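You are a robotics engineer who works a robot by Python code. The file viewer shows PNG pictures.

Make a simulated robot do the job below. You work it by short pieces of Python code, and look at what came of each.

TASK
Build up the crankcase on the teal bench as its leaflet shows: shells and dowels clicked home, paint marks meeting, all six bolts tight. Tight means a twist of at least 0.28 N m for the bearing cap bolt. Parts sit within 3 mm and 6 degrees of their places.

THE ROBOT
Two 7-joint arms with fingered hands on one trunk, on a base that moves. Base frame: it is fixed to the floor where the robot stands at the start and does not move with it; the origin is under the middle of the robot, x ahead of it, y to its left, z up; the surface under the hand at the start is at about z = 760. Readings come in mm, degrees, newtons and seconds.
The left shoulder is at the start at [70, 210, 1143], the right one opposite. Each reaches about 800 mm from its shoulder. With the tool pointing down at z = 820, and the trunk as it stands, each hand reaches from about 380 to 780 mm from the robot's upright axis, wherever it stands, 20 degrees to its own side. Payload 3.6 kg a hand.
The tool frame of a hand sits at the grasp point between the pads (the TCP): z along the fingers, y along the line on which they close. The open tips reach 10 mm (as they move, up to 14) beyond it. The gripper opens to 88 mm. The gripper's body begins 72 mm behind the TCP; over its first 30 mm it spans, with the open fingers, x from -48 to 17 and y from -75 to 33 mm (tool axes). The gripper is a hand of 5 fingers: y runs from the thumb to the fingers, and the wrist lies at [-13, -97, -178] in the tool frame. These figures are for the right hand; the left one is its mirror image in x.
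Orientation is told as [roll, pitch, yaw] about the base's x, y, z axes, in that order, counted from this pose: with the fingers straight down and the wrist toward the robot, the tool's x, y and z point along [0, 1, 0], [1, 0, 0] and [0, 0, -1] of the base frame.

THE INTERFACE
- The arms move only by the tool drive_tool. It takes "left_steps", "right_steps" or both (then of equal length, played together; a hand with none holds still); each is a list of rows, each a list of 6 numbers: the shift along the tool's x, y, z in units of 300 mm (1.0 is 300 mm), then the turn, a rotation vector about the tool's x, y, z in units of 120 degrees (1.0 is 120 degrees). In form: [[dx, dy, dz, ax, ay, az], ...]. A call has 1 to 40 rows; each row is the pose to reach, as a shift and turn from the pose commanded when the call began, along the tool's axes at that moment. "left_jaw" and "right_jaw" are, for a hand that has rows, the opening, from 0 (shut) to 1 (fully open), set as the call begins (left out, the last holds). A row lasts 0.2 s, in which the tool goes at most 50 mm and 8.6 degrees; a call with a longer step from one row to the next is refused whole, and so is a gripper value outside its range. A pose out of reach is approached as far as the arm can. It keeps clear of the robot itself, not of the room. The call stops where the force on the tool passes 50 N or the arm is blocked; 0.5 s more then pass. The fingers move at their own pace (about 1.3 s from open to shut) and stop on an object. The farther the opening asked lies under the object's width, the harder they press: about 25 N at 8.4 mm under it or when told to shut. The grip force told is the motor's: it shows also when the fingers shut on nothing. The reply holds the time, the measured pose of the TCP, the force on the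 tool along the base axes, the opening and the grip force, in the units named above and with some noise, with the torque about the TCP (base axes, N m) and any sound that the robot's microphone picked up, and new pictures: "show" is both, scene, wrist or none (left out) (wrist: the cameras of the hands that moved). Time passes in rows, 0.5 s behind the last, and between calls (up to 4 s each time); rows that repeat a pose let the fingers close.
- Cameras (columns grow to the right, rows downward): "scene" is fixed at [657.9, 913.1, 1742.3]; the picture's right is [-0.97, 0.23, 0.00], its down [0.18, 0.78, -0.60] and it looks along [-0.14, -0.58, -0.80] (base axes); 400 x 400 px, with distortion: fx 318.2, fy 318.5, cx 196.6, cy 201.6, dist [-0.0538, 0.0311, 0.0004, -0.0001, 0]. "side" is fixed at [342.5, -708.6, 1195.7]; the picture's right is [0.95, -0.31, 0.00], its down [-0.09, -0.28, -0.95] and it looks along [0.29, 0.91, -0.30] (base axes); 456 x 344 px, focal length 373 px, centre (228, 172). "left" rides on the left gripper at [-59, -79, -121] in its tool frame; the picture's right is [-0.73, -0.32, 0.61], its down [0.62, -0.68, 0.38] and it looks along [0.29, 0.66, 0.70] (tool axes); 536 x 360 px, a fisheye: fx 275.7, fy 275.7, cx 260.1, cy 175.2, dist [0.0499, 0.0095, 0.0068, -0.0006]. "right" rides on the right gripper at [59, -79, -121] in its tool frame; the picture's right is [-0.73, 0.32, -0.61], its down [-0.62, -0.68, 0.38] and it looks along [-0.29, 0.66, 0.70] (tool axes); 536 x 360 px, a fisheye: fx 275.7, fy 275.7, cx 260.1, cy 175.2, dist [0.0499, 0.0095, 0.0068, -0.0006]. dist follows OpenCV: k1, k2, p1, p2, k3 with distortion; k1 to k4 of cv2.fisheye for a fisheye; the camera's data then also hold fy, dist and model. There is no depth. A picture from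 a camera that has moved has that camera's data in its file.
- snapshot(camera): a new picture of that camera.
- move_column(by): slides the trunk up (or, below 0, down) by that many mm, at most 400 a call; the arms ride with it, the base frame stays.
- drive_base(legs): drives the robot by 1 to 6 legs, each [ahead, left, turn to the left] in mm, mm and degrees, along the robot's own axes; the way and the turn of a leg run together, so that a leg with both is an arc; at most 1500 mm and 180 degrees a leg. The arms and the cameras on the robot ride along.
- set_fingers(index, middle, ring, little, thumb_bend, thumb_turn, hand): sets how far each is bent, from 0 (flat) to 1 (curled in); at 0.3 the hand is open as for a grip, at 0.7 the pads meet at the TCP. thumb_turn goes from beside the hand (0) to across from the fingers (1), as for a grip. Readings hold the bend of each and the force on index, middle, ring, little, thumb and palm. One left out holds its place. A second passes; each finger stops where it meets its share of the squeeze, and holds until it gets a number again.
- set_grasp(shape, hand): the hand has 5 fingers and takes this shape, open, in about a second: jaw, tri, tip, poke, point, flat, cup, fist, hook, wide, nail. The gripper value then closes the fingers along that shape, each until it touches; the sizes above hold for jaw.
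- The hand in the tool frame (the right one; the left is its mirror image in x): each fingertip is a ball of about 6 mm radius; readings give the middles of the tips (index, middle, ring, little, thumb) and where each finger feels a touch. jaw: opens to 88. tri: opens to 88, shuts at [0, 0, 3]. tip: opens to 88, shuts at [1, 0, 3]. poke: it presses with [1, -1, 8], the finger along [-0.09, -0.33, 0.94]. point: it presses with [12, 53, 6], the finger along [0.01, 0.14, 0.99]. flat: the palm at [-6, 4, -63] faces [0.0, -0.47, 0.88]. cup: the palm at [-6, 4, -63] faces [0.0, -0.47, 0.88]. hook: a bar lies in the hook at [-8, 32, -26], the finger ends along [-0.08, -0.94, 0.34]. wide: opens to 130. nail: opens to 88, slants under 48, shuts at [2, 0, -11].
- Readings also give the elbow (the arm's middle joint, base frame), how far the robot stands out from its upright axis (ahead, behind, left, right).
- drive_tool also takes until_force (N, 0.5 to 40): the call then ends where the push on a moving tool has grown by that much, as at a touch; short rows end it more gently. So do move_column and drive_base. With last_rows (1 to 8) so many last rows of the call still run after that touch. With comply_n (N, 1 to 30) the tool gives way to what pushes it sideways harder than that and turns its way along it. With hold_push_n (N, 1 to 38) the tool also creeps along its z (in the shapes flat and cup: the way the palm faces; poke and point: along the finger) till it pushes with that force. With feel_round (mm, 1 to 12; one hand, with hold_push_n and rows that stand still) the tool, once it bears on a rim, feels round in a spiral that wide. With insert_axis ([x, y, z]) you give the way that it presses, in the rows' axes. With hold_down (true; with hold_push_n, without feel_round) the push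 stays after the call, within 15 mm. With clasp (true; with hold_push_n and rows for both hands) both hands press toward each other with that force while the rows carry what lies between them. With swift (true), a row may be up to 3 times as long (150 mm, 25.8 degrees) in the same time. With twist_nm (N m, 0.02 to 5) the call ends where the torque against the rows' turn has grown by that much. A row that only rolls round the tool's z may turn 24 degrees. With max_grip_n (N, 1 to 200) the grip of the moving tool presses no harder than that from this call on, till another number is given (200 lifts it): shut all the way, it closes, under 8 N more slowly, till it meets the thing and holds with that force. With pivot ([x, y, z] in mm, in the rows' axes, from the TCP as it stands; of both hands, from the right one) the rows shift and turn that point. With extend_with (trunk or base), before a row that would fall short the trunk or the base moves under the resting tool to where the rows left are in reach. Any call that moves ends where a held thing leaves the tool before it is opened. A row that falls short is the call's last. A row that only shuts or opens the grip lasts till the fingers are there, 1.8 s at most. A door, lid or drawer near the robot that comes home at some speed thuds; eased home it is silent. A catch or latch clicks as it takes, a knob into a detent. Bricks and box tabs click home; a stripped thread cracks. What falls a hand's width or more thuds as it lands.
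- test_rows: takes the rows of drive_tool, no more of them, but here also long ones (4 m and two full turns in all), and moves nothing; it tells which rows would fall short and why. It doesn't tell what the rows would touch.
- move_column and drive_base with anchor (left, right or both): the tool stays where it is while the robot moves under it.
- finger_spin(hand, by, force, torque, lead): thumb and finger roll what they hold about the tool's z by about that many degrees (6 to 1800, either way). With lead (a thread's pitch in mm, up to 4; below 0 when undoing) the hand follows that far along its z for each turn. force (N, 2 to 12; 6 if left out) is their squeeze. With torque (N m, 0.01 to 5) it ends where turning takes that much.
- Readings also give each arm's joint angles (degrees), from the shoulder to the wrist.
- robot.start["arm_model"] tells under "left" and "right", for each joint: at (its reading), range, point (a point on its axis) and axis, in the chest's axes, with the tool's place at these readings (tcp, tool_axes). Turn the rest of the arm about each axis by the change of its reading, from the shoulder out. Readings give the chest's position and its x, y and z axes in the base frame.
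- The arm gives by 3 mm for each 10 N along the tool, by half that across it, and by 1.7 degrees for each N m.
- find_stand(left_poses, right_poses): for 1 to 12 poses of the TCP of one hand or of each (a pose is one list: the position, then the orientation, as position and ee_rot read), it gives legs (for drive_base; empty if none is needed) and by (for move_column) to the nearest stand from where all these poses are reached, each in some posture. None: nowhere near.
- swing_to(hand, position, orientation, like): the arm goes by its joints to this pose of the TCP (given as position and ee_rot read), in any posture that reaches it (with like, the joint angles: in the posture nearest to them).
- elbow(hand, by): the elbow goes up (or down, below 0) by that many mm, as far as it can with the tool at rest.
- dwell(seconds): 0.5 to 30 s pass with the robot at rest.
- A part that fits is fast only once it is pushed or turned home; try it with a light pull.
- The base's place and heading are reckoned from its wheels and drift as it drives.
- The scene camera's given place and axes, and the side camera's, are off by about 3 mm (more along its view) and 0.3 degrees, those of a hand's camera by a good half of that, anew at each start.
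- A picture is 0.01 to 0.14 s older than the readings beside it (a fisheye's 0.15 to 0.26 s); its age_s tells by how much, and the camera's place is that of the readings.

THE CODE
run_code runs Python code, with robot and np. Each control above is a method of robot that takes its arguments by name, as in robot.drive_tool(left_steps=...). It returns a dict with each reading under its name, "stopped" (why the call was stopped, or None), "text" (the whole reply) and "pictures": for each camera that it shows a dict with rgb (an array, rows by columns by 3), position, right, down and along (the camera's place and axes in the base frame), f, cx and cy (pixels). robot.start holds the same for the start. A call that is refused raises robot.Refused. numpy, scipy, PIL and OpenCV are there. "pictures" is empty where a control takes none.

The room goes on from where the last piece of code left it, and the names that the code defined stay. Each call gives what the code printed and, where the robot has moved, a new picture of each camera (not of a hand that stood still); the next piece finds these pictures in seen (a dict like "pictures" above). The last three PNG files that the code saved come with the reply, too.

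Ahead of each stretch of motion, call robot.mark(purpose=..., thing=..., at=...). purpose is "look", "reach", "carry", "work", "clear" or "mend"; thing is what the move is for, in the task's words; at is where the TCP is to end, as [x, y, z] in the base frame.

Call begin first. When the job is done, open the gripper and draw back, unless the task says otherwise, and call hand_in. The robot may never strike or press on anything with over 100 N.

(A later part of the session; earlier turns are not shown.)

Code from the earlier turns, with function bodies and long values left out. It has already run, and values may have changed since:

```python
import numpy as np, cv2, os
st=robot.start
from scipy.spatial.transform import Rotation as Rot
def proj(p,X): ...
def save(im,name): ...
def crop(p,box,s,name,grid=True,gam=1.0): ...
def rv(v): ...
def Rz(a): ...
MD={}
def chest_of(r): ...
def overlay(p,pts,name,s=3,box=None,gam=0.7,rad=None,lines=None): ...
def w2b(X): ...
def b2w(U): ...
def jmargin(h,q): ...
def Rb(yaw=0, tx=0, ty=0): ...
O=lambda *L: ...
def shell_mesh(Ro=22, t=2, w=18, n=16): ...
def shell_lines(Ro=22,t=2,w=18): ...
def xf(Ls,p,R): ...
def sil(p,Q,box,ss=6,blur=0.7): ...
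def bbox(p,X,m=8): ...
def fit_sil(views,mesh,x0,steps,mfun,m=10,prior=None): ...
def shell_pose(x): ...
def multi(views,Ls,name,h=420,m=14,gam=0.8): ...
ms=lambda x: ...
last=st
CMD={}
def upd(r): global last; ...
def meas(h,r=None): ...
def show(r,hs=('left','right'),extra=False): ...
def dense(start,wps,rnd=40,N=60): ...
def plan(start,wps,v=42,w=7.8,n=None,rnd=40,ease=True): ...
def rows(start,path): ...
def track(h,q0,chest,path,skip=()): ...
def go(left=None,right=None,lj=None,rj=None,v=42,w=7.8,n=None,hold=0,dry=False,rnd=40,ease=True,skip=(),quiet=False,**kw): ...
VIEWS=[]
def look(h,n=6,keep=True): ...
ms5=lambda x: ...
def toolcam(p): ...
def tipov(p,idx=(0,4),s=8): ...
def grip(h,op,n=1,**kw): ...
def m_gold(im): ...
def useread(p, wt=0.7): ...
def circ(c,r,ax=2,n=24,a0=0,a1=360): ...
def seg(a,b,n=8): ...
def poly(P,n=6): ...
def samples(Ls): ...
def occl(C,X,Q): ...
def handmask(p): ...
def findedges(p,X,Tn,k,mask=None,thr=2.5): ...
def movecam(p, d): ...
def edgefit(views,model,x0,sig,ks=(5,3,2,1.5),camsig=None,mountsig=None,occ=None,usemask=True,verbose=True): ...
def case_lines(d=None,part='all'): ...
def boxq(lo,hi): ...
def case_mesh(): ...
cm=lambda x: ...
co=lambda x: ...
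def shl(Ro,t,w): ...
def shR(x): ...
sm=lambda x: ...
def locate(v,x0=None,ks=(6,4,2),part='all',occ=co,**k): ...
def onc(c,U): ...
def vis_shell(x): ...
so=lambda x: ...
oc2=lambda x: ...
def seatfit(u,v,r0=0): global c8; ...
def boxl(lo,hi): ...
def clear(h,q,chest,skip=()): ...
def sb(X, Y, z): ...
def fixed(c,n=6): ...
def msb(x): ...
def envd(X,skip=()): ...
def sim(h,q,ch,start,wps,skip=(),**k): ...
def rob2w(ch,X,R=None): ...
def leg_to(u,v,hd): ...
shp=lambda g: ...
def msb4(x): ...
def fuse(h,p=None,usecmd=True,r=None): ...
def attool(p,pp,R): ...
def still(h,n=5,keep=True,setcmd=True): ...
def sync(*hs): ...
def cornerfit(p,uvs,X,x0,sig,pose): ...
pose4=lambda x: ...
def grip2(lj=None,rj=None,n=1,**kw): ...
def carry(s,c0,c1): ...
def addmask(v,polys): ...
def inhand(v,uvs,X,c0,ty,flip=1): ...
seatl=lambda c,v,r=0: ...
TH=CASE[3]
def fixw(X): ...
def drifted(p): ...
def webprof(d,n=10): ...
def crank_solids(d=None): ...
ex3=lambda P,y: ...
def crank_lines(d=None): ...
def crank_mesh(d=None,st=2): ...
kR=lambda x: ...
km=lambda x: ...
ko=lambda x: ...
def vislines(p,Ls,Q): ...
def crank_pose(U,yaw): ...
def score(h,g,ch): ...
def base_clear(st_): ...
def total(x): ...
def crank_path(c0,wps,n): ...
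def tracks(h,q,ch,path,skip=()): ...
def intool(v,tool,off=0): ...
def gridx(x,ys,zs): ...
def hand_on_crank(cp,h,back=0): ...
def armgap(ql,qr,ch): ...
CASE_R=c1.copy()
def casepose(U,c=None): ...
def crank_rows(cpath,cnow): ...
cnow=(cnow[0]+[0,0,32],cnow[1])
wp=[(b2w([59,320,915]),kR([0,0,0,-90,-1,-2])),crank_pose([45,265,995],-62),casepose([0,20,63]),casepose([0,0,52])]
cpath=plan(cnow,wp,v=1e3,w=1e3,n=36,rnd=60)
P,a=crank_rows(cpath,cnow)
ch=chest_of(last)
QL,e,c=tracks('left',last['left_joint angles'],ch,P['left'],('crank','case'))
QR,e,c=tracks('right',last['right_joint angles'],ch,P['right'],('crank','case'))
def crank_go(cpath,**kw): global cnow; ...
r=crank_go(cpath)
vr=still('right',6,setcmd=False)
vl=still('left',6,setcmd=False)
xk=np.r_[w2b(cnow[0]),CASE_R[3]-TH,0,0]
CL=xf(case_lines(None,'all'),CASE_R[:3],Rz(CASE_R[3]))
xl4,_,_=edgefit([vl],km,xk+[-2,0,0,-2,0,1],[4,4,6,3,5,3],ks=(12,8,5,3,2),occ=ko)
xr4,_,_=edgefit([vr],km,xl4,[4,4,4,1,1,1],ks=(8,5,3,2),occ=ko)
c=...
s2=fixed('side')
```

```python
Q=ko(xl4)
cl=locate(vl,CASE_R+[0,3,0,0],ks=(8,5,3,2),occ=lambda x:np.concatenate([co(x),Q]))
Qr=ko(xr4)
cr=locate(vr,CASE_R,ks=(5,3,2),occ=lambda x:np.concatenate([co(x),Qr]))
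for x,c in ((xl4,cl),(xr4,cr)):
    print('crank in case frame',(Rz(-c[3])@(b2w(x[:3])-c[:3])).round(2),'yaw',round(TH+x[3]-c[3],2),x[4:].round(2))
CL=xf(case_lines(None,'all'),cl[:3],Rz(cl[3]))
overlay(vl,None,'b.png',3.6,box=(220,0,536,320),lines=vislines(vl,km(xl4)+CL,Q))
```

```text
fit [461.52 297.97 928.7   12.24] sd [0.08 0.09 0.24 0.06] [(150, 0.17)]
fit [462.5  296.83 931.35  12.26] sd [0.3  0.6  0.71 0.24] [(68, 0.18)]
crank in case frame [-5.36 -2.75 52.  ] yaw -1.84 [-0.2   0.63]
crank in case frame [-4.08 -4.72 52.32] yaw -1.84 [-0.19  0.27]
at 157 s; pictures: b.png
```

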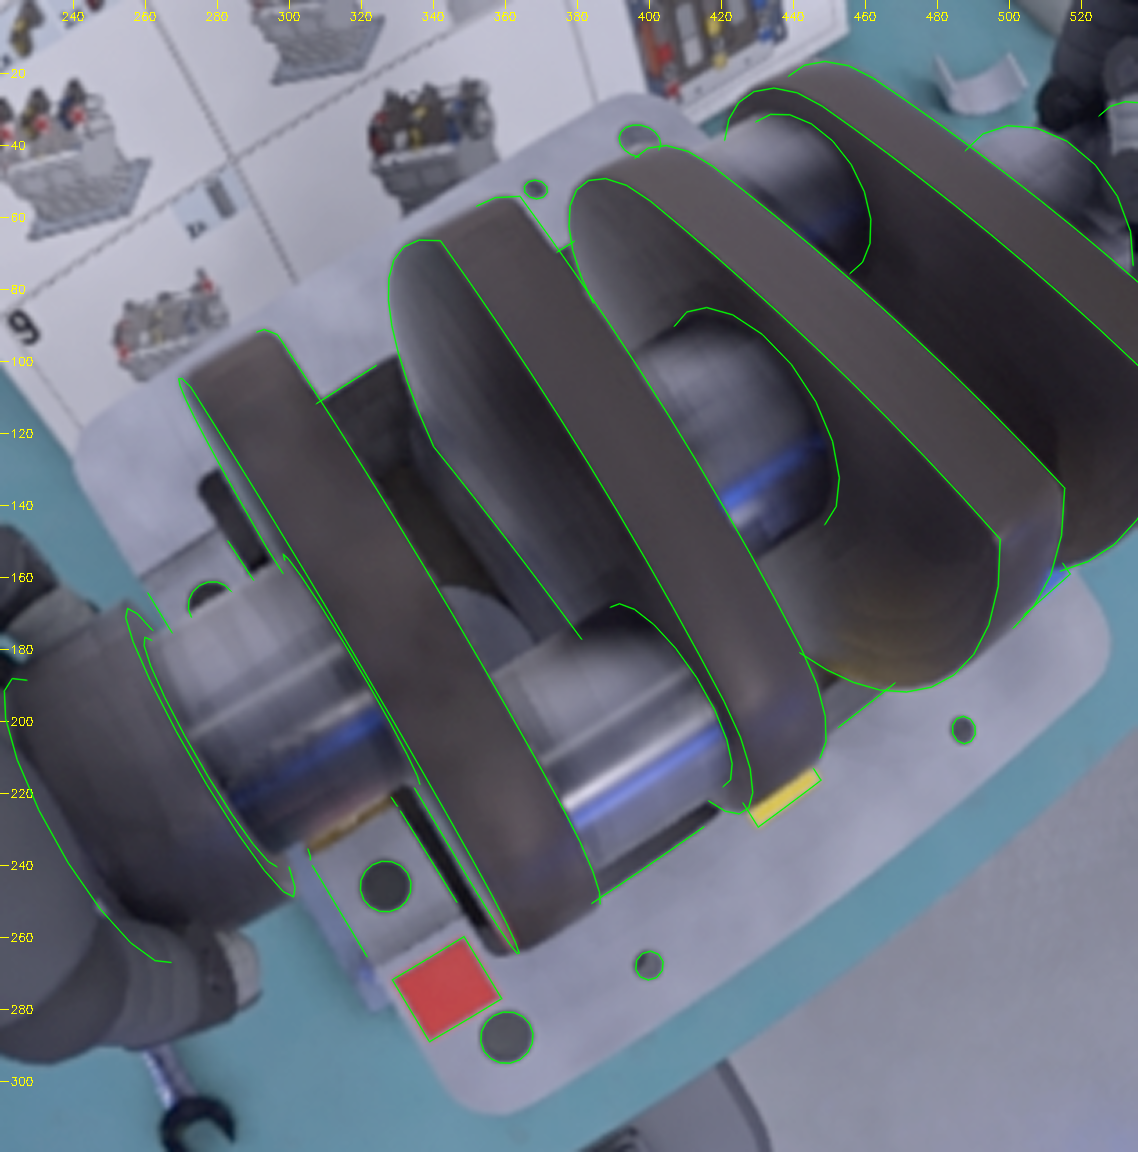

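```python
cnow=(b2w(xl4[:3]),kR(xl4));sync('left','right')
cpath=plan(cnow,[casepose([0,0,48],cl),casepose([0,0,22],cl)],v=1e3,w=1e3,n=12,rnd=4)
r=crank_go(cpath,until_force=9);print(r['stopped'])
vr=still('right',6,setcmd=False); vl=still('left',6,setcmd=False);show(last,extra=True)
addmask(vl,[[(490,0),(536,0),(536,70),(510,50)]])
def crank_meas(vl,cnow,c0):
    e=Rot.from_matrix(cnow[1]).as_euler('ZYX',degrees=True)
    x,_,_=edgefit([vl],km,np.r_[w2b(cnow[0]),e[0]-TH,e[1],e[2]],[4,4,6,3,5,3],ks=(8,5,3,2),occ=lambda x:np.concatenate([ko(x),co(c0)]))
    Q=ko(x);c=locate(vl,c0,ks=(6,4,2),occ=lambda x:np.concatenate([co(x),Q]))
    print('crank in case frame',(Rz(-c[3])@(b2w(x[:3])-c[:3])).round(2),'yaw',round(TH+x[3]-c[3],2),x[4:].round(2))
    overlay(vl,None,'b.png',3.6,box=(220,0,536,320),lines=vislines(vl,km(x)+xf(case_lines(None,'all'),c[:3],Rz(c[3])),np.concatenate([co(c),Q])))
    return x,c
xl5,cl5=crank_meas(vl,cnow,cl)
```

```text
None
t 161.0 stopped: None
left pos [434.7 390.7 945.7] bench [ -5.8  99.4 945.7] rot [-14.4, 23.5, 12.3] F [-1.8, 9.4, -16.4] T [-0.03, 0.01, 0.18] w 35.9 gf 25.0 ff [29.0, 3.4, 0.0, 0.0, 21.3, 0.0] 
   q [57.5, 17.6, -111.2, 111.0, 30.5, -69.0, 117.2] clear 29.0 case
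   tips [[-0.3, 27.6, 3.8], [7.1, -2.2, -49.4], [21.1, -4.5, -55.2], [31.2, -5.3, -58.4], [4.1, -23.4, 2.2]] bend [0.49, 1.0, 1.0, 1.0, 0.6, 1.0]
right pos [495.7 181.8 936.3] bench [   9.3 -117.7  936.3] rot [-8.8, 12.5, -164.6] F [1.3, -8.9, -13.1] T [0.05, -0.13, 0.1] w 0.0 gf 24.8 ff [16.4, 14.9, 0.1, 0.0, 21.0, 0.0] 
   q [58.5, 61.4, -103.9, 107.4, 84.9, -68.0, -141.5] clear 25.0 case
   tips [[8.1, 0.5, 3.5], [-7.6, 3.8, 3.0], [-21.1, -3.2, -54.4], [-31.4, -4.9, -59.6], [0.6, -1.1, -0.5]] bend [0.71, 0.71, 1.0, 1.0, 0.7, 1.0]
   left_mean force : [-1.38, 9.28, -16.91]
   left_touch : [[-0.5, 26.3, 0.6], [4.2, 20.3, -24.6], None, None, [3.9, -21.9, -1.1]]
   right_mean force : [1.11, -9.58, -13.32]
   right_touch : [[5.7, 6.0, -8.3], [-7.6, 15.3, -10.9], None, None, [0.5, -2.7, -8.6]]
   _dw : True
fit [ 1.620e+00  3.170e+00  9.513e+02  3.500e-01 -1.000e-01  5.000e-02] sd [0.1  0.08 0.14 0.09 0.28 0.11] [(227, 0.36)]
fit [461.83 298.42 929.13  12.3 ] sd [0.06 0.07 0.15 0.05] [(202, 0.19)]
crank in case frame [ 0.53 -0.3  22.17] yaw 0.36 [-0.1   0.05]
at 161 s; pictures: scene, right, left, side, b.png
```

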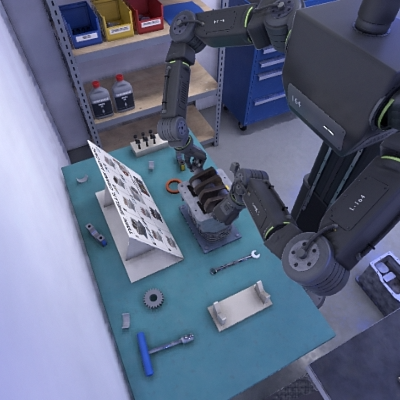

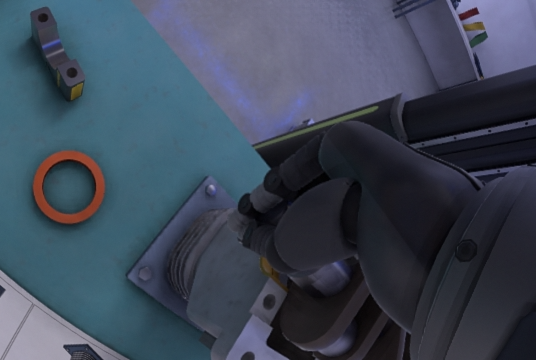

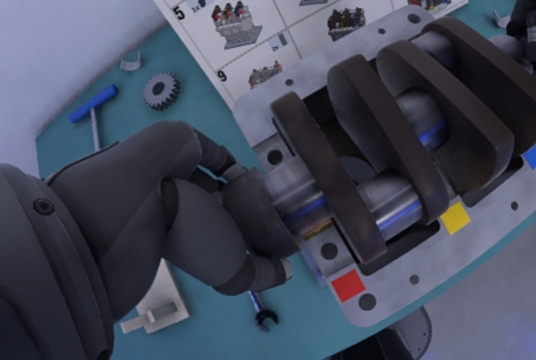

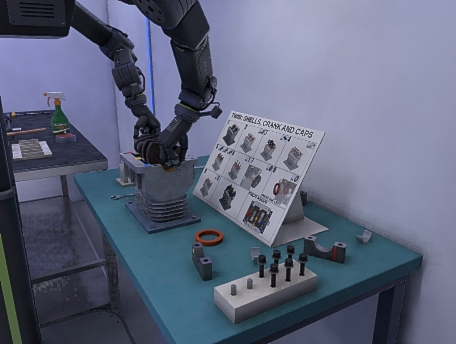

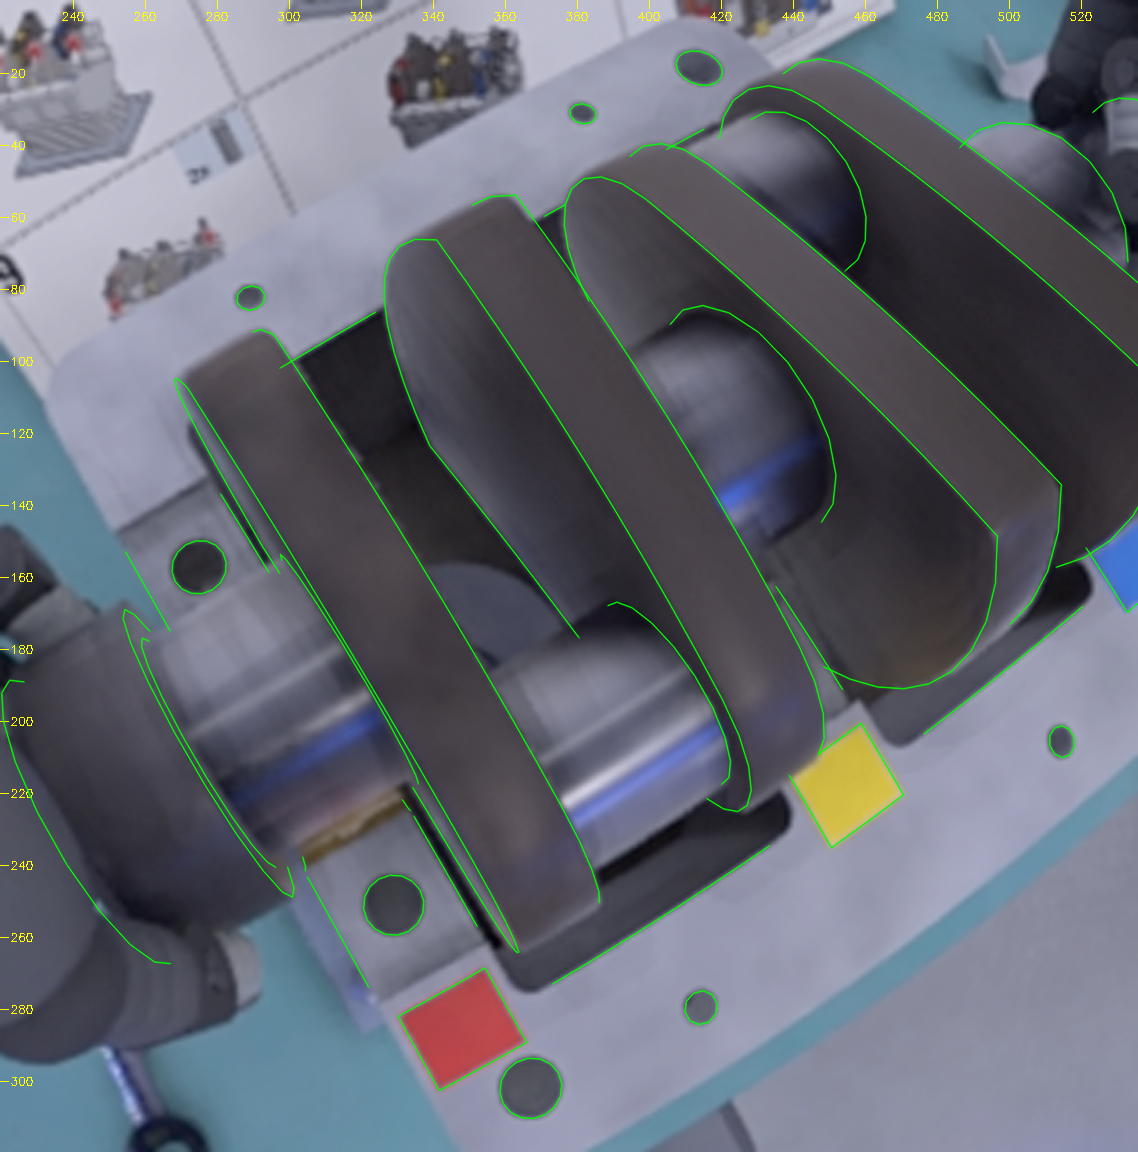

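```python
cnow=(b2w(xl5[:3]),kR(xl5));sync('left','right')
cpath=plan(cnow,[casepose([0,0,17],cl5),casepose([0,0,-2.5],cl5)],v=1e3,w=1e3,n=10,rnd=2)
r=crank_go(cpath,until_force=18);print(r['stopped'],[k for k in r if k not in st])
vr=still('right',6,setcmd=False); vl=still('left',6,setcmd=False);show(last,extra=True)
addmask(vl,[[(490,0),(536,0),(536,70),(510,50)]])
xl6,cl6=crank_meas(vl,casepose([0,0,0],cl5),cl5)
```

```text
None ['left_touch', 'right_touch', "left joints allow a turn about the tool's z of", "right joints allow a turn about the tool's z of"]
t 163.8 stopped: None
left pos [434.1 391.3 922.3] bench [ -6.2 100.1 922.3] rot [-14.3, 23.3, 12.3] F [-2.6, 9.3, -9.7] T [-0.04, -0.01, 0.18] w 35.5 gf 24.9 ff [24.9, 3.2, 0.1, 0.0, 21.1, 0.0] 
   q [55.3, 17.0, -112.3, 107.0, 28.5, -66.2, 116.8] clear 14.0 case
   tips [[0.6, 27.6, 4.6], [7.1, -2.2, -49.4], [21.1, -4.5, -55.2], [31.2, -5.3, -58.4], [4.1, -23.4, 2.2]] bend [0.5, 1.0, 1.0, 1.0, 0.6, 1.0]
right pos [495.2 181.5 913.1] bench [   8.8 -117.9  913.1] rot [-8.8, 12.4, -164.9] F [1.2, -9.2, -10.2] T [0.1, -0.1, 0.18] w 0.0 gf 24.9 ff [13.9, 14.9, 4.2, 0.0, 22.7, 0.0] 
   q [56.0, 59.1, -104.3, 103.3, 84.2, -65.6, -142.6] clear 4.0 case
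   tips [[7.3, 0.7, 2.0], [-8.5, 2.1, 2.9], [-21.1, -3.2, -54.4], [-31.4, -4.9, -59.6], [0.2, -1.9, -0.1]] bend [0.71, 0.71, 1.0, 1.0, 0.7, 1.0]
   left_mean force : [-2.61, 9.09, -9.61]
   left_touch : [[-0.4, 26.1, 0.7], [3.7, 19.7, -23.5], None, None, [4.1, -21.2, -2.4]]
   right_mean force : [1.01, -8.73, -11.41]
   right_touch : [[5.2, 6.2, -8.9], [-7.9, 15.4, -11.8], [-24.3, 5.7, -29.5], None, [1.1, -3.1, -6.8]]
   _dw : True
fit [ 1.0200e+00  4.0200e+00  9.2831e+02  4.0000e-02 -3.1000e-01  2.1000e-01] sd [0.11 0.08 0.14 0.09 0.29 0.12] [(221, 0.31)]
fit [462.21 298.78 928.18  12.26] sd [0.06 0.06 0.12 0.05] [(208, 0.22)]
crank in case frame [-0.52  0.28  0.12] yaw 0.08 [-0.31  0.21]
at 164 s; pictures: scene, right, left, side, b.png
```

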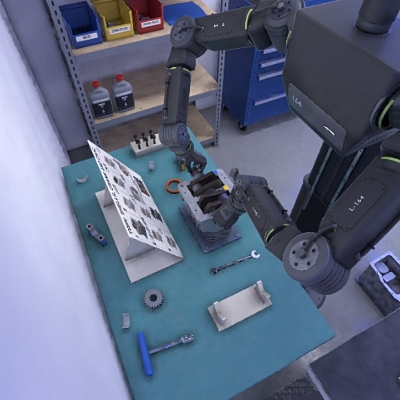

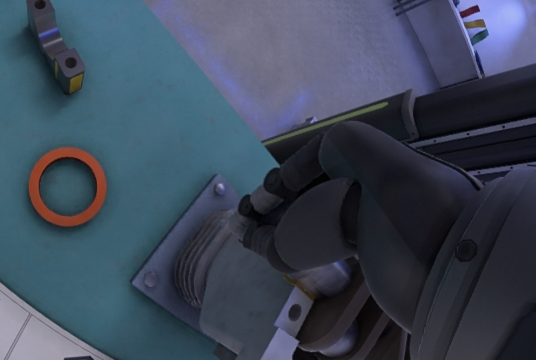

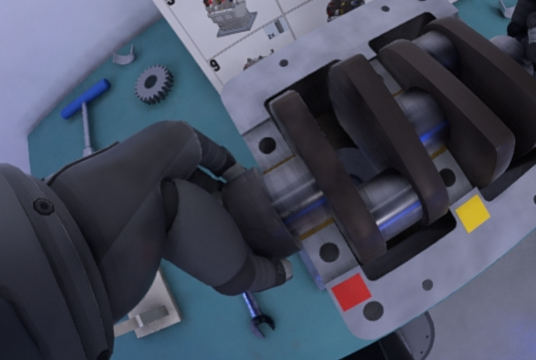

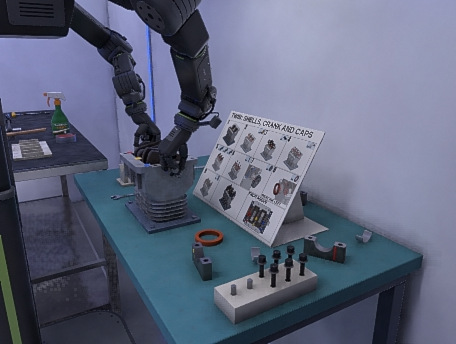

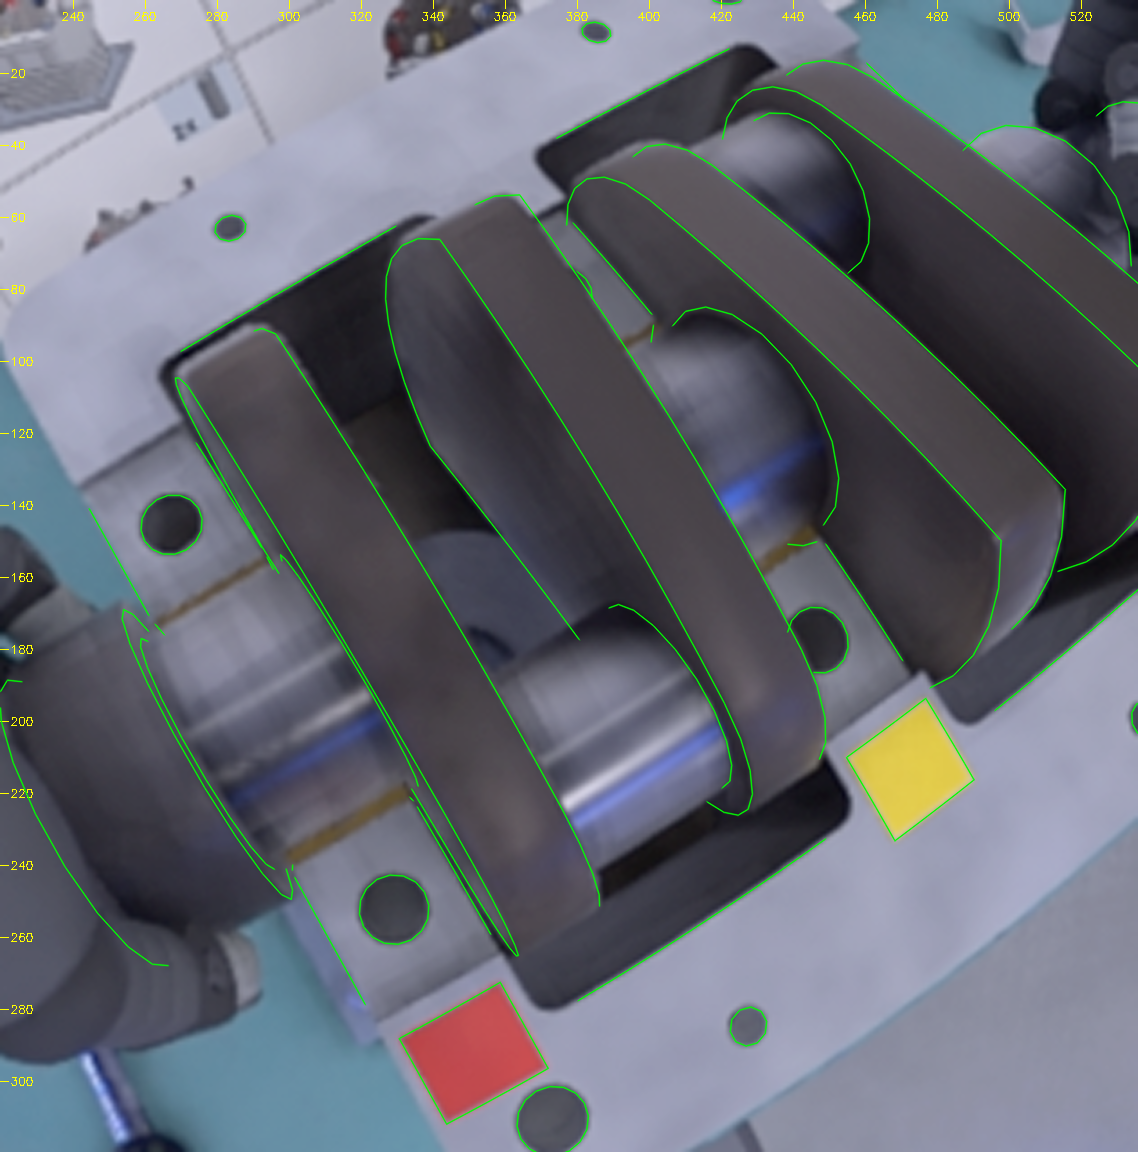

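```python
robot.mark(purpose='clear',thing='crankshaft',at=[float(x) for x in CMD['left'][0]+[0,0,80]])
sync('left','right')
r=go(left=[(CMD['left'][0]+[0,0,-2.5],CMD['left'][1])],right=[(CMD['right'][0]+[0,0,-3],CMD['right'][1])],n=2,hold=3,lj=0.74,rj=0.5,quiet=True)
vr=still('right',6); vl=still('left',6);show(last,extra=True)
addmask(vl,[[(490,0),(536,0),(536,70),(510,50)]])
xl7,cl7=crank_meas(vl,casepose([0,0,0],cl6),cl6)
for h,x,v in (('left',xl7,vl),('right',xl7,vr)):
    p,R=v['fused'];Rk=kR(x);c=b2w(x[:3])
    f=lambda t:(Rk.T@(p+R@np.array(t,float)-c)).round(1)
    print(h,'tips',[f(t) for t in last[h+'_fingertips']])
```

```text
t 165.8 stopped: None
left pos [432.5 391.  919. ] bench [ -7.8 100.2 919. ] rot [-14.9, 23.2, 11.9] F [-2.8, 7.8, 2.2] T [-0.07, -0.07, 0.16] w 66.7 gf 0.0 ff [0.0, 8.1, 0.1, 0.0, 0.0, 0.0] 
   q [54.8, 16.7, -112.2, 105.9, 28.1, -65.3, 116.5] clear 13.0 case
   tips [[0.2, 37.6, 4.4], [8.9, -2.5, -35.6], [21.7, -5.9, -46.5], [29.9, -6.9, -51.9], [0.3, -40.2, 2.5]] bend [0.4, 0.9, 0.95, 0.96, 0.39, 1.0]
right pos [495.  188.4 914.6] bench [  10.1 -111.1  914.6] rot [-9.3, 12.3, -165.1] F [1.3, -1.2, 13.4] T [0.23, 0.22, 0.0] w 43.9 gf 0.0 ff [0.0, 0.1, 13.5, 0.0, 0.0, 0.0] 
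   q [55.9, 58.7, -103.8, 102.6, 85.4, -65.6, -143.4] clear 4.0 case
   tips [[7.3, 28.0, 3.2], [-7.6, 28.2, 2.9], [-20.1, -7.4, -44.6], [-30.8, -7.7, -52.1], [0.5, -29.2, 2.6]] bend [0.5, 0.5, 0.94, 0.96, 0.5, 1.0]
   left_mean force : [-2.96, 7.56, 2.3]
   left_touch : [None, [3.9, 7.4, -22.7], None, None, None]
   right_mean force : [0.27, -1.99, 13.21]
   right_touch : [None, None, [-21.8, 7.1, -24.9], None, None]
   _dw : True
fit [ 4.5000e-01  3.6500e+00  9.2876e+02  1.5000e-01 -3.9000e-01  2.3000e-01] sd [0.11 0.09 0.14 0.1  0.28 0.13] [(216, 0.37)]
fit [461.75 298.31 928.55  12.34] sd [0.06 0.06 0.12 0.05] [(204, 0.22)]
crank in case frame [-0.54  0.27  0.21] yaw 0.11 [-0.39  0.23]
left tips [array([ 26.1,  95.3, -29.1]), array([  4.2, 114.4,  20.2]), array([  4.1, 129.6,  28.1]), array([  4.5, 138.9,  31.3]), array([-44.4,  96.6,   3.7])]
right tips [array([ -17.2, -122.7,  -24. ]), array([ -18.6, -108.1,  -21.5]), array([   5.9, -102.2,   33.7]), array([  3.9, -92.9,  42.7]), array([  38.1, -113.8,  -10.5])]
at 166 s; pictures: scene, right, left, side, b.png
```

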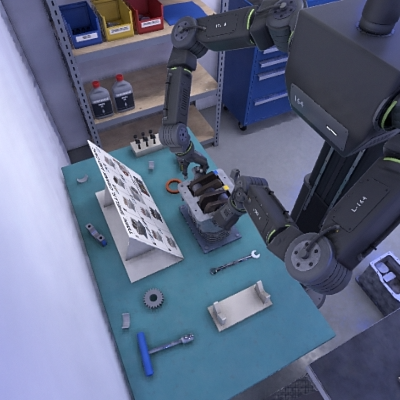

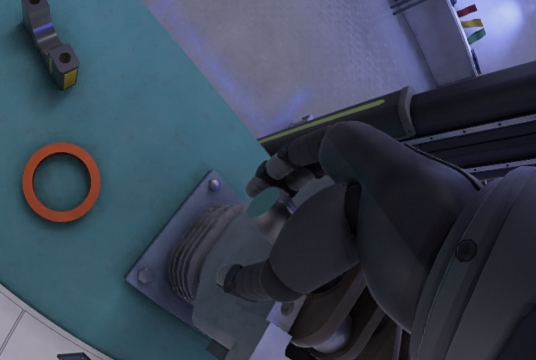

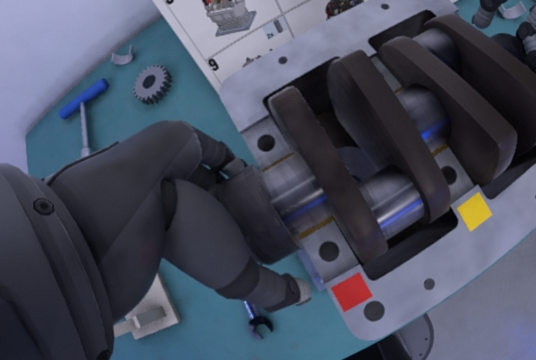

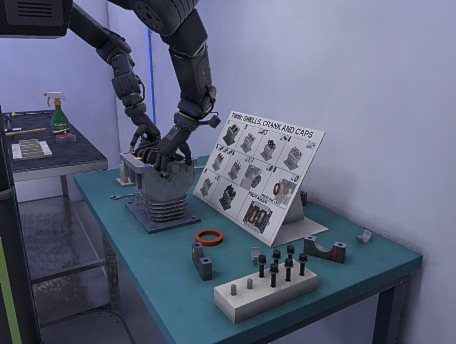

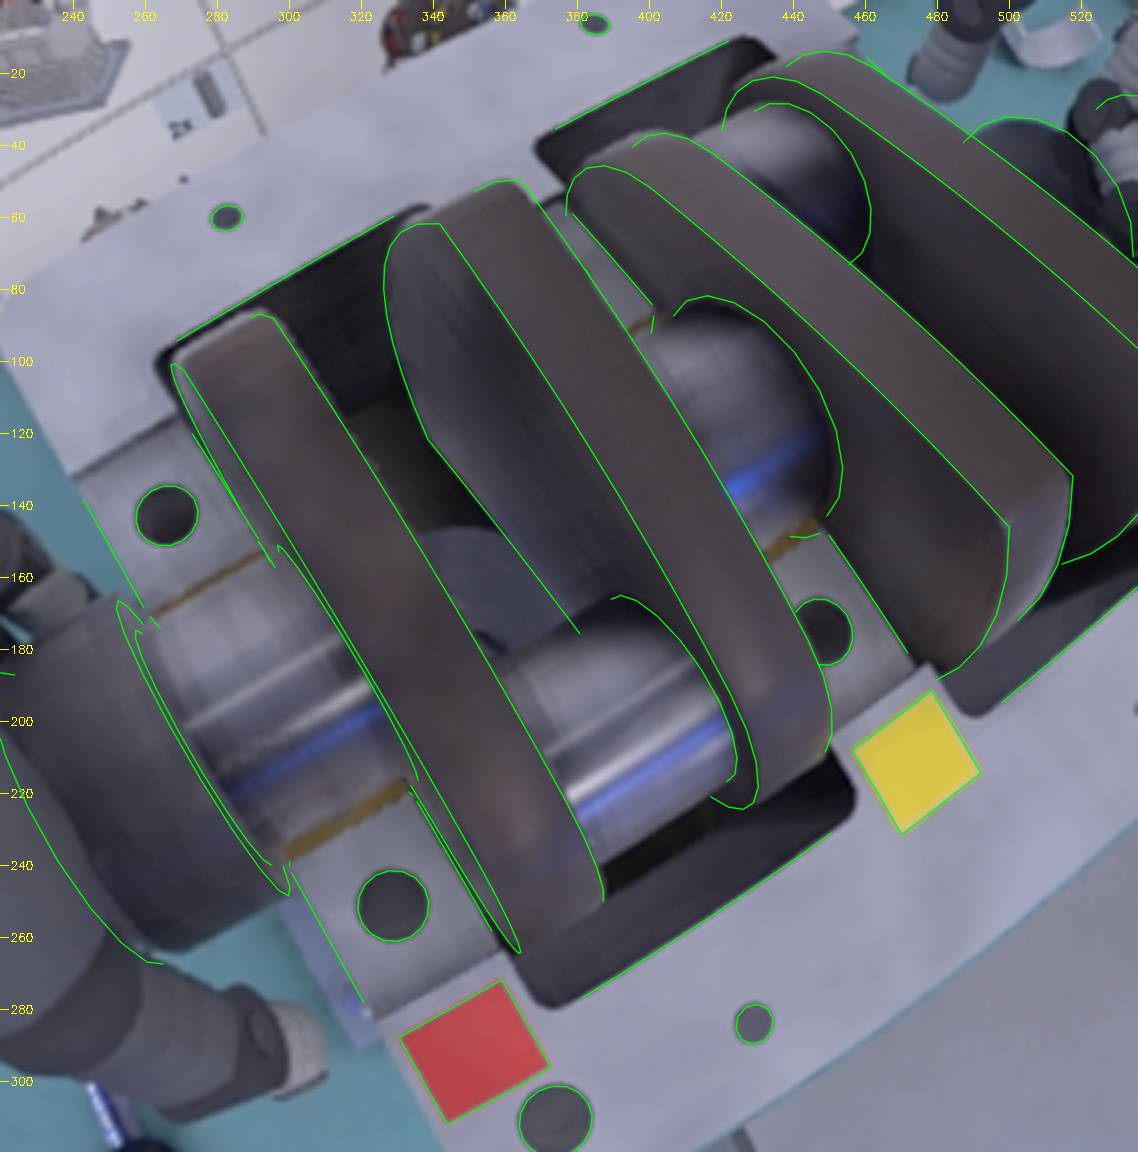

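```python
bk=lambda h,d:(CMD[h][0]-d*CMD[h][1][:,2],CMD[h][1])
r=go(left=[bk('left',75)],right=[bk('right',75)],v=25,quiet=True)
vr=still('right',6); vl=still('left',6);show(last)
addmask(vl,[])
xl8,cl8=crank_meas(vl,casepose([0,0,0],cl7),cl7)
crop(vr,(0,0,536,360),2.2,'a.png',gam=0.7)
```

```text
t 168.7 stopped: None
left pos [457.7 415.6 984.4] bench [ 22.  118.8 984.4] rot [-14.9, 23.2, 11.4] F [0.0, 1.4, -0.2] T [0.01, 0.02, 0.0] w 66.7 gf 0.1 ff [0.0, 0.1, 0.1, 0.0, 0.0, 0.0] 
   q [64.3, 22.3, -109.3, 115.3, 37.2, -67.8, 113.3] clear 72.0 case
right pos [480.2 172.9 981.5] bench [  -7.7 -123.1  981.5] rot [-8.8, 12.4, -165.2] F [-0.1, -0.3, 0.1] T [-0.05, -0.02, 0.0] w 43.9 gf 0.1 ff [0.0, 0.0, 0.0, 0.0, 0.0, 0.0] 
   q [62.2, 68.4, -103.2, 116.6, 86.0, -71.8, -139.1] clear 72.0 case
   left_mean force : [-0.03, -0.1, 0.19]
   right_mean force : [-0.16, 0.01, -0.07]
   _dw : True
fit [ 9.4000e-01  3.0500e+00  9.2914e+02  2.9000e-01 -6.9000e-01  2.5000e-01] sd [0.12 0.13 0.23 0.12 0.39 0.16] [(244, 0.29)]
fit [462.04 297.97 929.27  12.39] sd [0.06 0.08 0.17 0.05] [(255, 0.14)]
crank in case frame [-0.27  0.07 -0.13] yaw 0.2 [-0.69  0.25]
at 169 s; pictures: scene, right, left, side, b.png, a.png
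```

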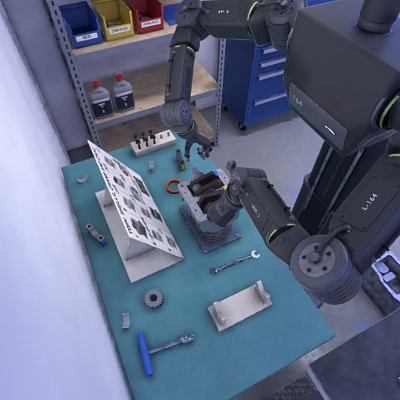

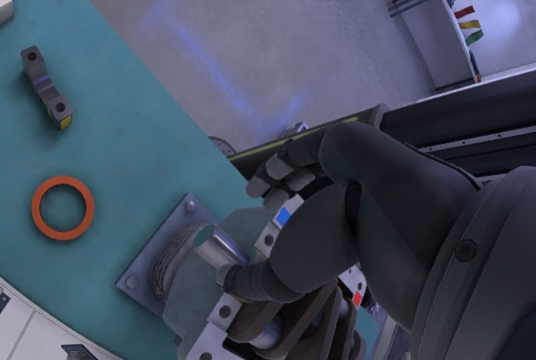

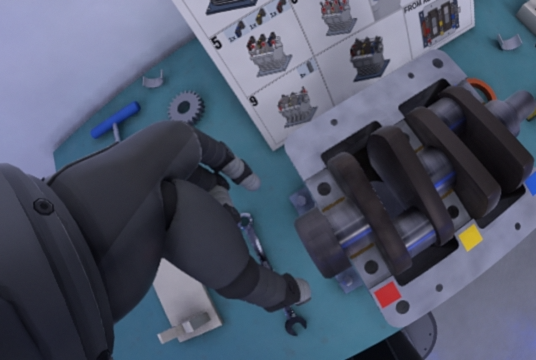

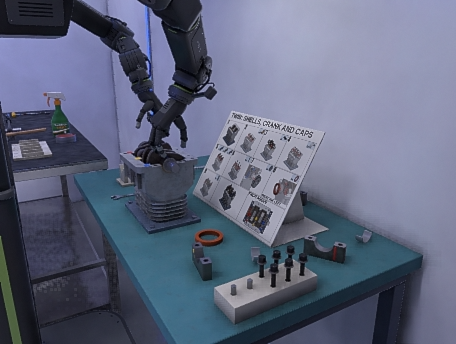

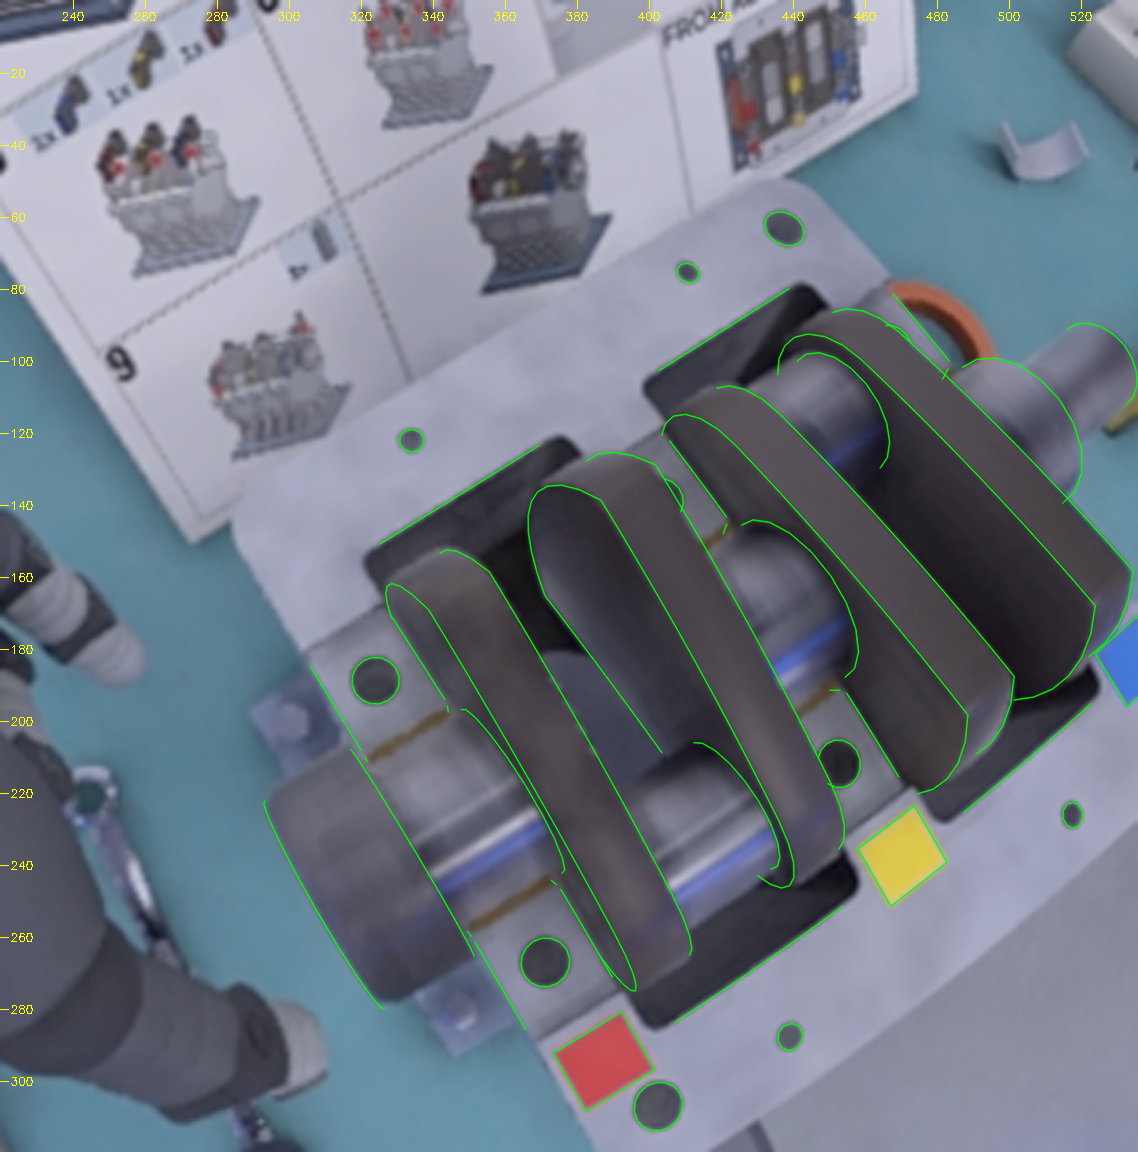

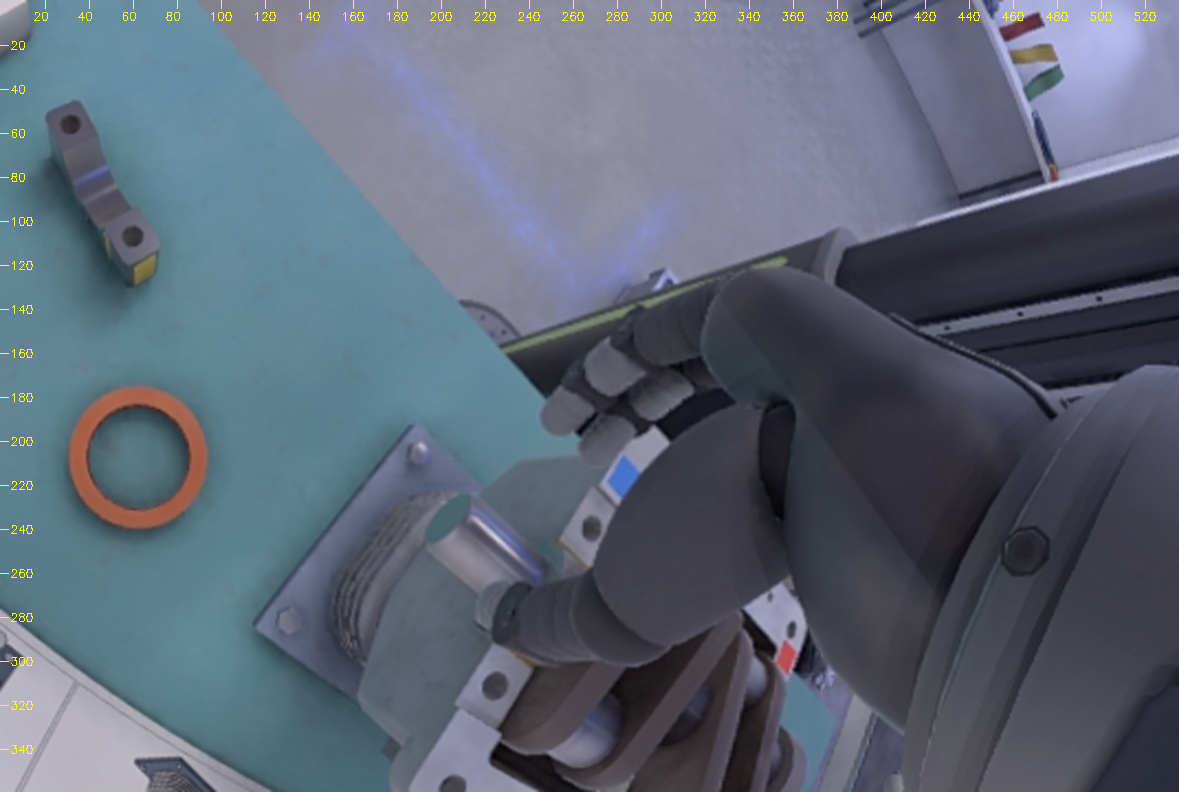

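```python
for p in VIEWS: print(p['id'],p['cam'],p['t'],w2b(p['position']).round(), (Rz(-TH)@p['along']).round(2))
print(MD['left']['rg'],MD['right']['rg'])
print({k:v for k,v in MD['right'].items()})
```

```text
Traceback (most recent call last):
  File "code102", line 1, in <module>
    for p in VIEWS: print(p['id'],p['cam'],p['t'],w2b(p['position']).round(), (Rz(-TH)@p['along']).round(2))
                          ~^^^^^^
KeyError: 'id'
at 169 s; pictures: none, as the robot has not moved
```

```python
for i,p in enumerate(VIEWS): print(i,p.get('cam'),p.get('t'),w2b(p['position']).round(), (Rz(-TH)@p['along']).round(2))
print(MD['left']['rg'].tolist(),MD['right']['rg'].tolist())
print({k:np.round(v,2).tolist() for k,v in MD['right'].items()})
```

```text
0 left None [-105.   46. 1204.] [ 0.7   0.14 -0.7 ]
1 right None [ -52. -311. 1219.] [ 0.58 -0.42 -0.7 ]
2 left 4.4 [-104.   47. 1204.] [ 0.7   0.14 -0.7 ]
3 left 7.3 [-146. -174. 1124.] [ 0.74  0.08 -0.67]
4 left 8.9 [-154. -217.  959.] [ 0.77  0.03 -0.63]
5 left 10.2 [-154. -215.  889.] [ 0.77  0.03 -0.63]
6 left 11.6 [-153. -215.  889.] [ 0.77  0.03 -0.63]
7 left 14.2 [ -76. -150. 1078.] [ 0.66  0.4  -0.63]
8 left 14.7 [ -76. -150. 1078.] [ 0.66  0.4  -0.63]
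9 left 15.8 [ -77. -148. 1049.] [ 0.66  0.41 -0.64]
10 left 16.3 [ -77. -148. 1048.] [ 0.66  0.41 -0.64]
11 left 18.4 [ -77. -148. 1048.] [ 0.66  0.41 -0.64]
12 left 23.5 [ -77. -151. 1050.] [ 0.66  0.41 -0.63]
13 left 28.7 [ -77. -147. 1031.] [ 0.66  0.41 -0.63]
14 left 30.5 [ -79. -151. 1031.] [ 0.66  0.4  -0.64]
15 left 37.6 [ 139.  154. 1210.] [ 0.76  0.27 -0.6 ]
16 right 37.6 [ 178. -259. 1259.] [ 0.31 -0.65 -0.7 ]
17 left 40.8 [ 138.  153. 1030.] [ 0.76  0.27 -0.6 ]
18 right 40.8 [ 178. -260. 1078.] [ 0.31 -0.65 -0.7 ]
19 left 44.8 [310. 186. 886.] [ 0.35 -0.85 -0.4 ]
20 right 44.8 [ 339. -404.  958.] [ 0.34 -0.57 -0.75]
21 left 44.8 [310. 186. 886.] [ 0.35 -0.85 -0.4 ]
22 right 44.8 [ 339. -404.  958.] [ 0.34 -0.57 -0.75]
23 left 47.6 [315. 168. 846.] [ 0.36 -0.84 -0.4 ]
24 right 47.6 [ 353. -399.  916.] [ 0.32 -0.57 -0.75]
25 left 49.6 [315. 168. 846.] [ 0.36 -0.84 -0.4 ]
26 right 49.6 [ 353. -399.  916.] [ 0.32 -0.57 -0.75]
27 left 56.7 [ 228.  380. 1140.] [ 0.22 -0.89 -0.41]
28 right 56.7 [ 161. -392. 1220.] [ 0.61 -0.25 -0.75]
29 left 61.2 [  79.  196. 1035.] [-0.66 -0.64 -0.4 ]
30 right 61.2 [ -79.    5. 1103.] [ 0.65  0.03 -0.76]
31 left 63.3 [  78.  197. 1006.] [-0.65 -0.65 -0.4 ]
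32 right 63.3 [ -77.    2. 1075.] [ 0.65  0.03 -0.76]
33 left 65.5 [  78.  197. 1006.] [-0.65 -0.65 -0.4 ]
34 right 65.5 [ -77.    3. 1075.] [ 0.65  0.03 -0.76]
35 right 71.0 [ -76.    2. 1075.] [ 0.65  0.03 -0.76]
36 right 73.0 [-7.300e+01  1.000e+00  1.074e+03] [ 0.66  0.03 -0.75]
37 left 83.0 [ 129.  389. 1071.] [-0.63 -0.43 -0.65]
38 right 83.0 [  20. -273. 1004.] [ 0.5  -0.49 -0.72]
39 left 104.4 [136. 382. 968.] [-0.66 -0.3  -0.69]
40 left 106.3 [134. 382. 965.] [-0.65 -0.29 -0.7 ]
41 left 108.2 [134. 383. 997.] [-0.65 -0.3  -0.7 ]
42 left 108.2 [134. 383. 997.] [-0.65 -0.3  -0.7 ]
43 right 129.5 [ -72.   23. 1142.] [ 0.67  0.26 -0.7 ]
44 left 129.5 [ 158.  320. 1048.] [ 0.04 -0.35 -0.94]
45 right 139.2 [-126.  286. 1002.] [ 0.36  0.47 -0.81]
46 left 139.2 [ 150.  336. 1017.] [ 0.04 -0.35 -0.94]
47 right 142.3 [-121.  273.  954.] [ 0.36  0.47 -0.81]
48 left 142.3 [139. 354. 969.] [ 0.04 -0.35 -0.93]
49 right 146.9 [-122.  274.  980.] [ 0.36  0.47 -0.81]
50 left 146.9 [142. 354. 996.] [ 0.03 -0.35 -0.94]
51 right 147.9 [-122.  273.  980.] [ 0.36  0.47 -0.81]
52 left 147.9 [143. 353. 996.] [ 0.03 -0.35 -0.94]
53 right 157.4 [  56. -197. 1089.] [-0.51  0.39 -0.77]
54 left 157.4 [ -30.   70. 1127.] [ 0.31  0.11 -0.94]
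55 right 161.0 [  68. -191. 1061.] [-0.52  0.36 -0.77]
56 left 161.0 [ -25.   72. 1098.] [ 0.3   0.11 -0.95]
57 right 163.8 [  68. -191. 1039.] [-0.52  0.37 -0.77]
58 left 163.8 [ -25.   74. 1075.] [ 0.31  0.11 -0.95]
59 right 165.8 [  67. -187. 1039.] [-0.52  0.38 -0.76]
60 left 165.8 [ -27.   75. 1072.] [ 0.31  0.1  -0.95]
61 right 168.7 [  51. -199. 1107.] [-0.52  0.37 -0.77]
62 left 168.7 [   2.   93. 1136.] [ 0.31  0.1  -0.95]
[[-66.0, 170.0], [-23.0, 147.0], [-147.0, 147.0], [2.0, 144.0], [-164.0, 164.0], [-81.0, 81.0], [-172.0, 172.0]] [[-66.0, 170.0], [-23.0, 147.0], [-147.0, 147.0], [2.0, 144.0], [-164.0, 164.0], [-81.0, 81.0], [-172.0, 172.0]]
{'at': [112.16, 32.73, -93.87, 101.3, 75.19, -80.91, 70.19], 'pt': [[67.3, -143.6, 0.2], [67.3, -211.5, 0.1], [138.9, -261.3, 29.4], [321.3, -353.0, 102.0], [380.3, -277.1, 119.1], [452.0, -93.1, 134.6], [485.3, -93.1, 90.8]], 'ax': [[0.0, -1.0, -0.0], [0.38, 0.0, -0.93], [0.78, -0.54, 0.32], [-0.34, 0.06, 0.94], [0.36, 0.93, 0.08], [0.75, -0.34, 0.57], [0.6, 0.0, -0.8]], 'tcp': [549.5, -80.3, -42.9], 'T': [[-0.0, 1.0, 0.0], [1.0, -0.0, 0.0], [0.0, 0.0, -1.0]], 'rg': [[-66.0, 170.0], [-23.0, 147.0], [-147.0, 147.0], [2.0, 144.0], [-164.0, 164.0], [-81.0, 81.0], [-172.0, 172.0]]}
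at 169 s; pictures: none, as the robot has not moved
```

```python
ims=[]
for i in (19,23,27,16):
    p=VIEWS[i];uv=proj(p,np.array([b2w([393,-113,780])]))[0];print(i,uv)
    x,y=uv.round().astype(int)
    b=(max(0,x-45),max(0,y-45),min(536,x+45),min(360,y+45))
    if b[2]-b[0]>20 and b[3]-b[1]>20:
        im=crop(p,b,6,None,gam=0.7);ims.append(np.pad(im,((0,540-im.shape[0]),(0,4),(0,0))))
save(np.hstack(ims),'a.png')
crop(VIEWS[23],(0,0,536,360),2.2,'b.png',gam=0.7)
crop(VIEWS[27],(0,0,536,360),2.2,'c.png',gam=0.7)
```

```text
19 [236.5283033  145.29640396]
23 [205.43728283 141.18306742]
27 [312.97058521 189.50451405]
16 [-24.85701365 160.93535613]
at 169 s; pictures: a.png, b.png, c.png
```

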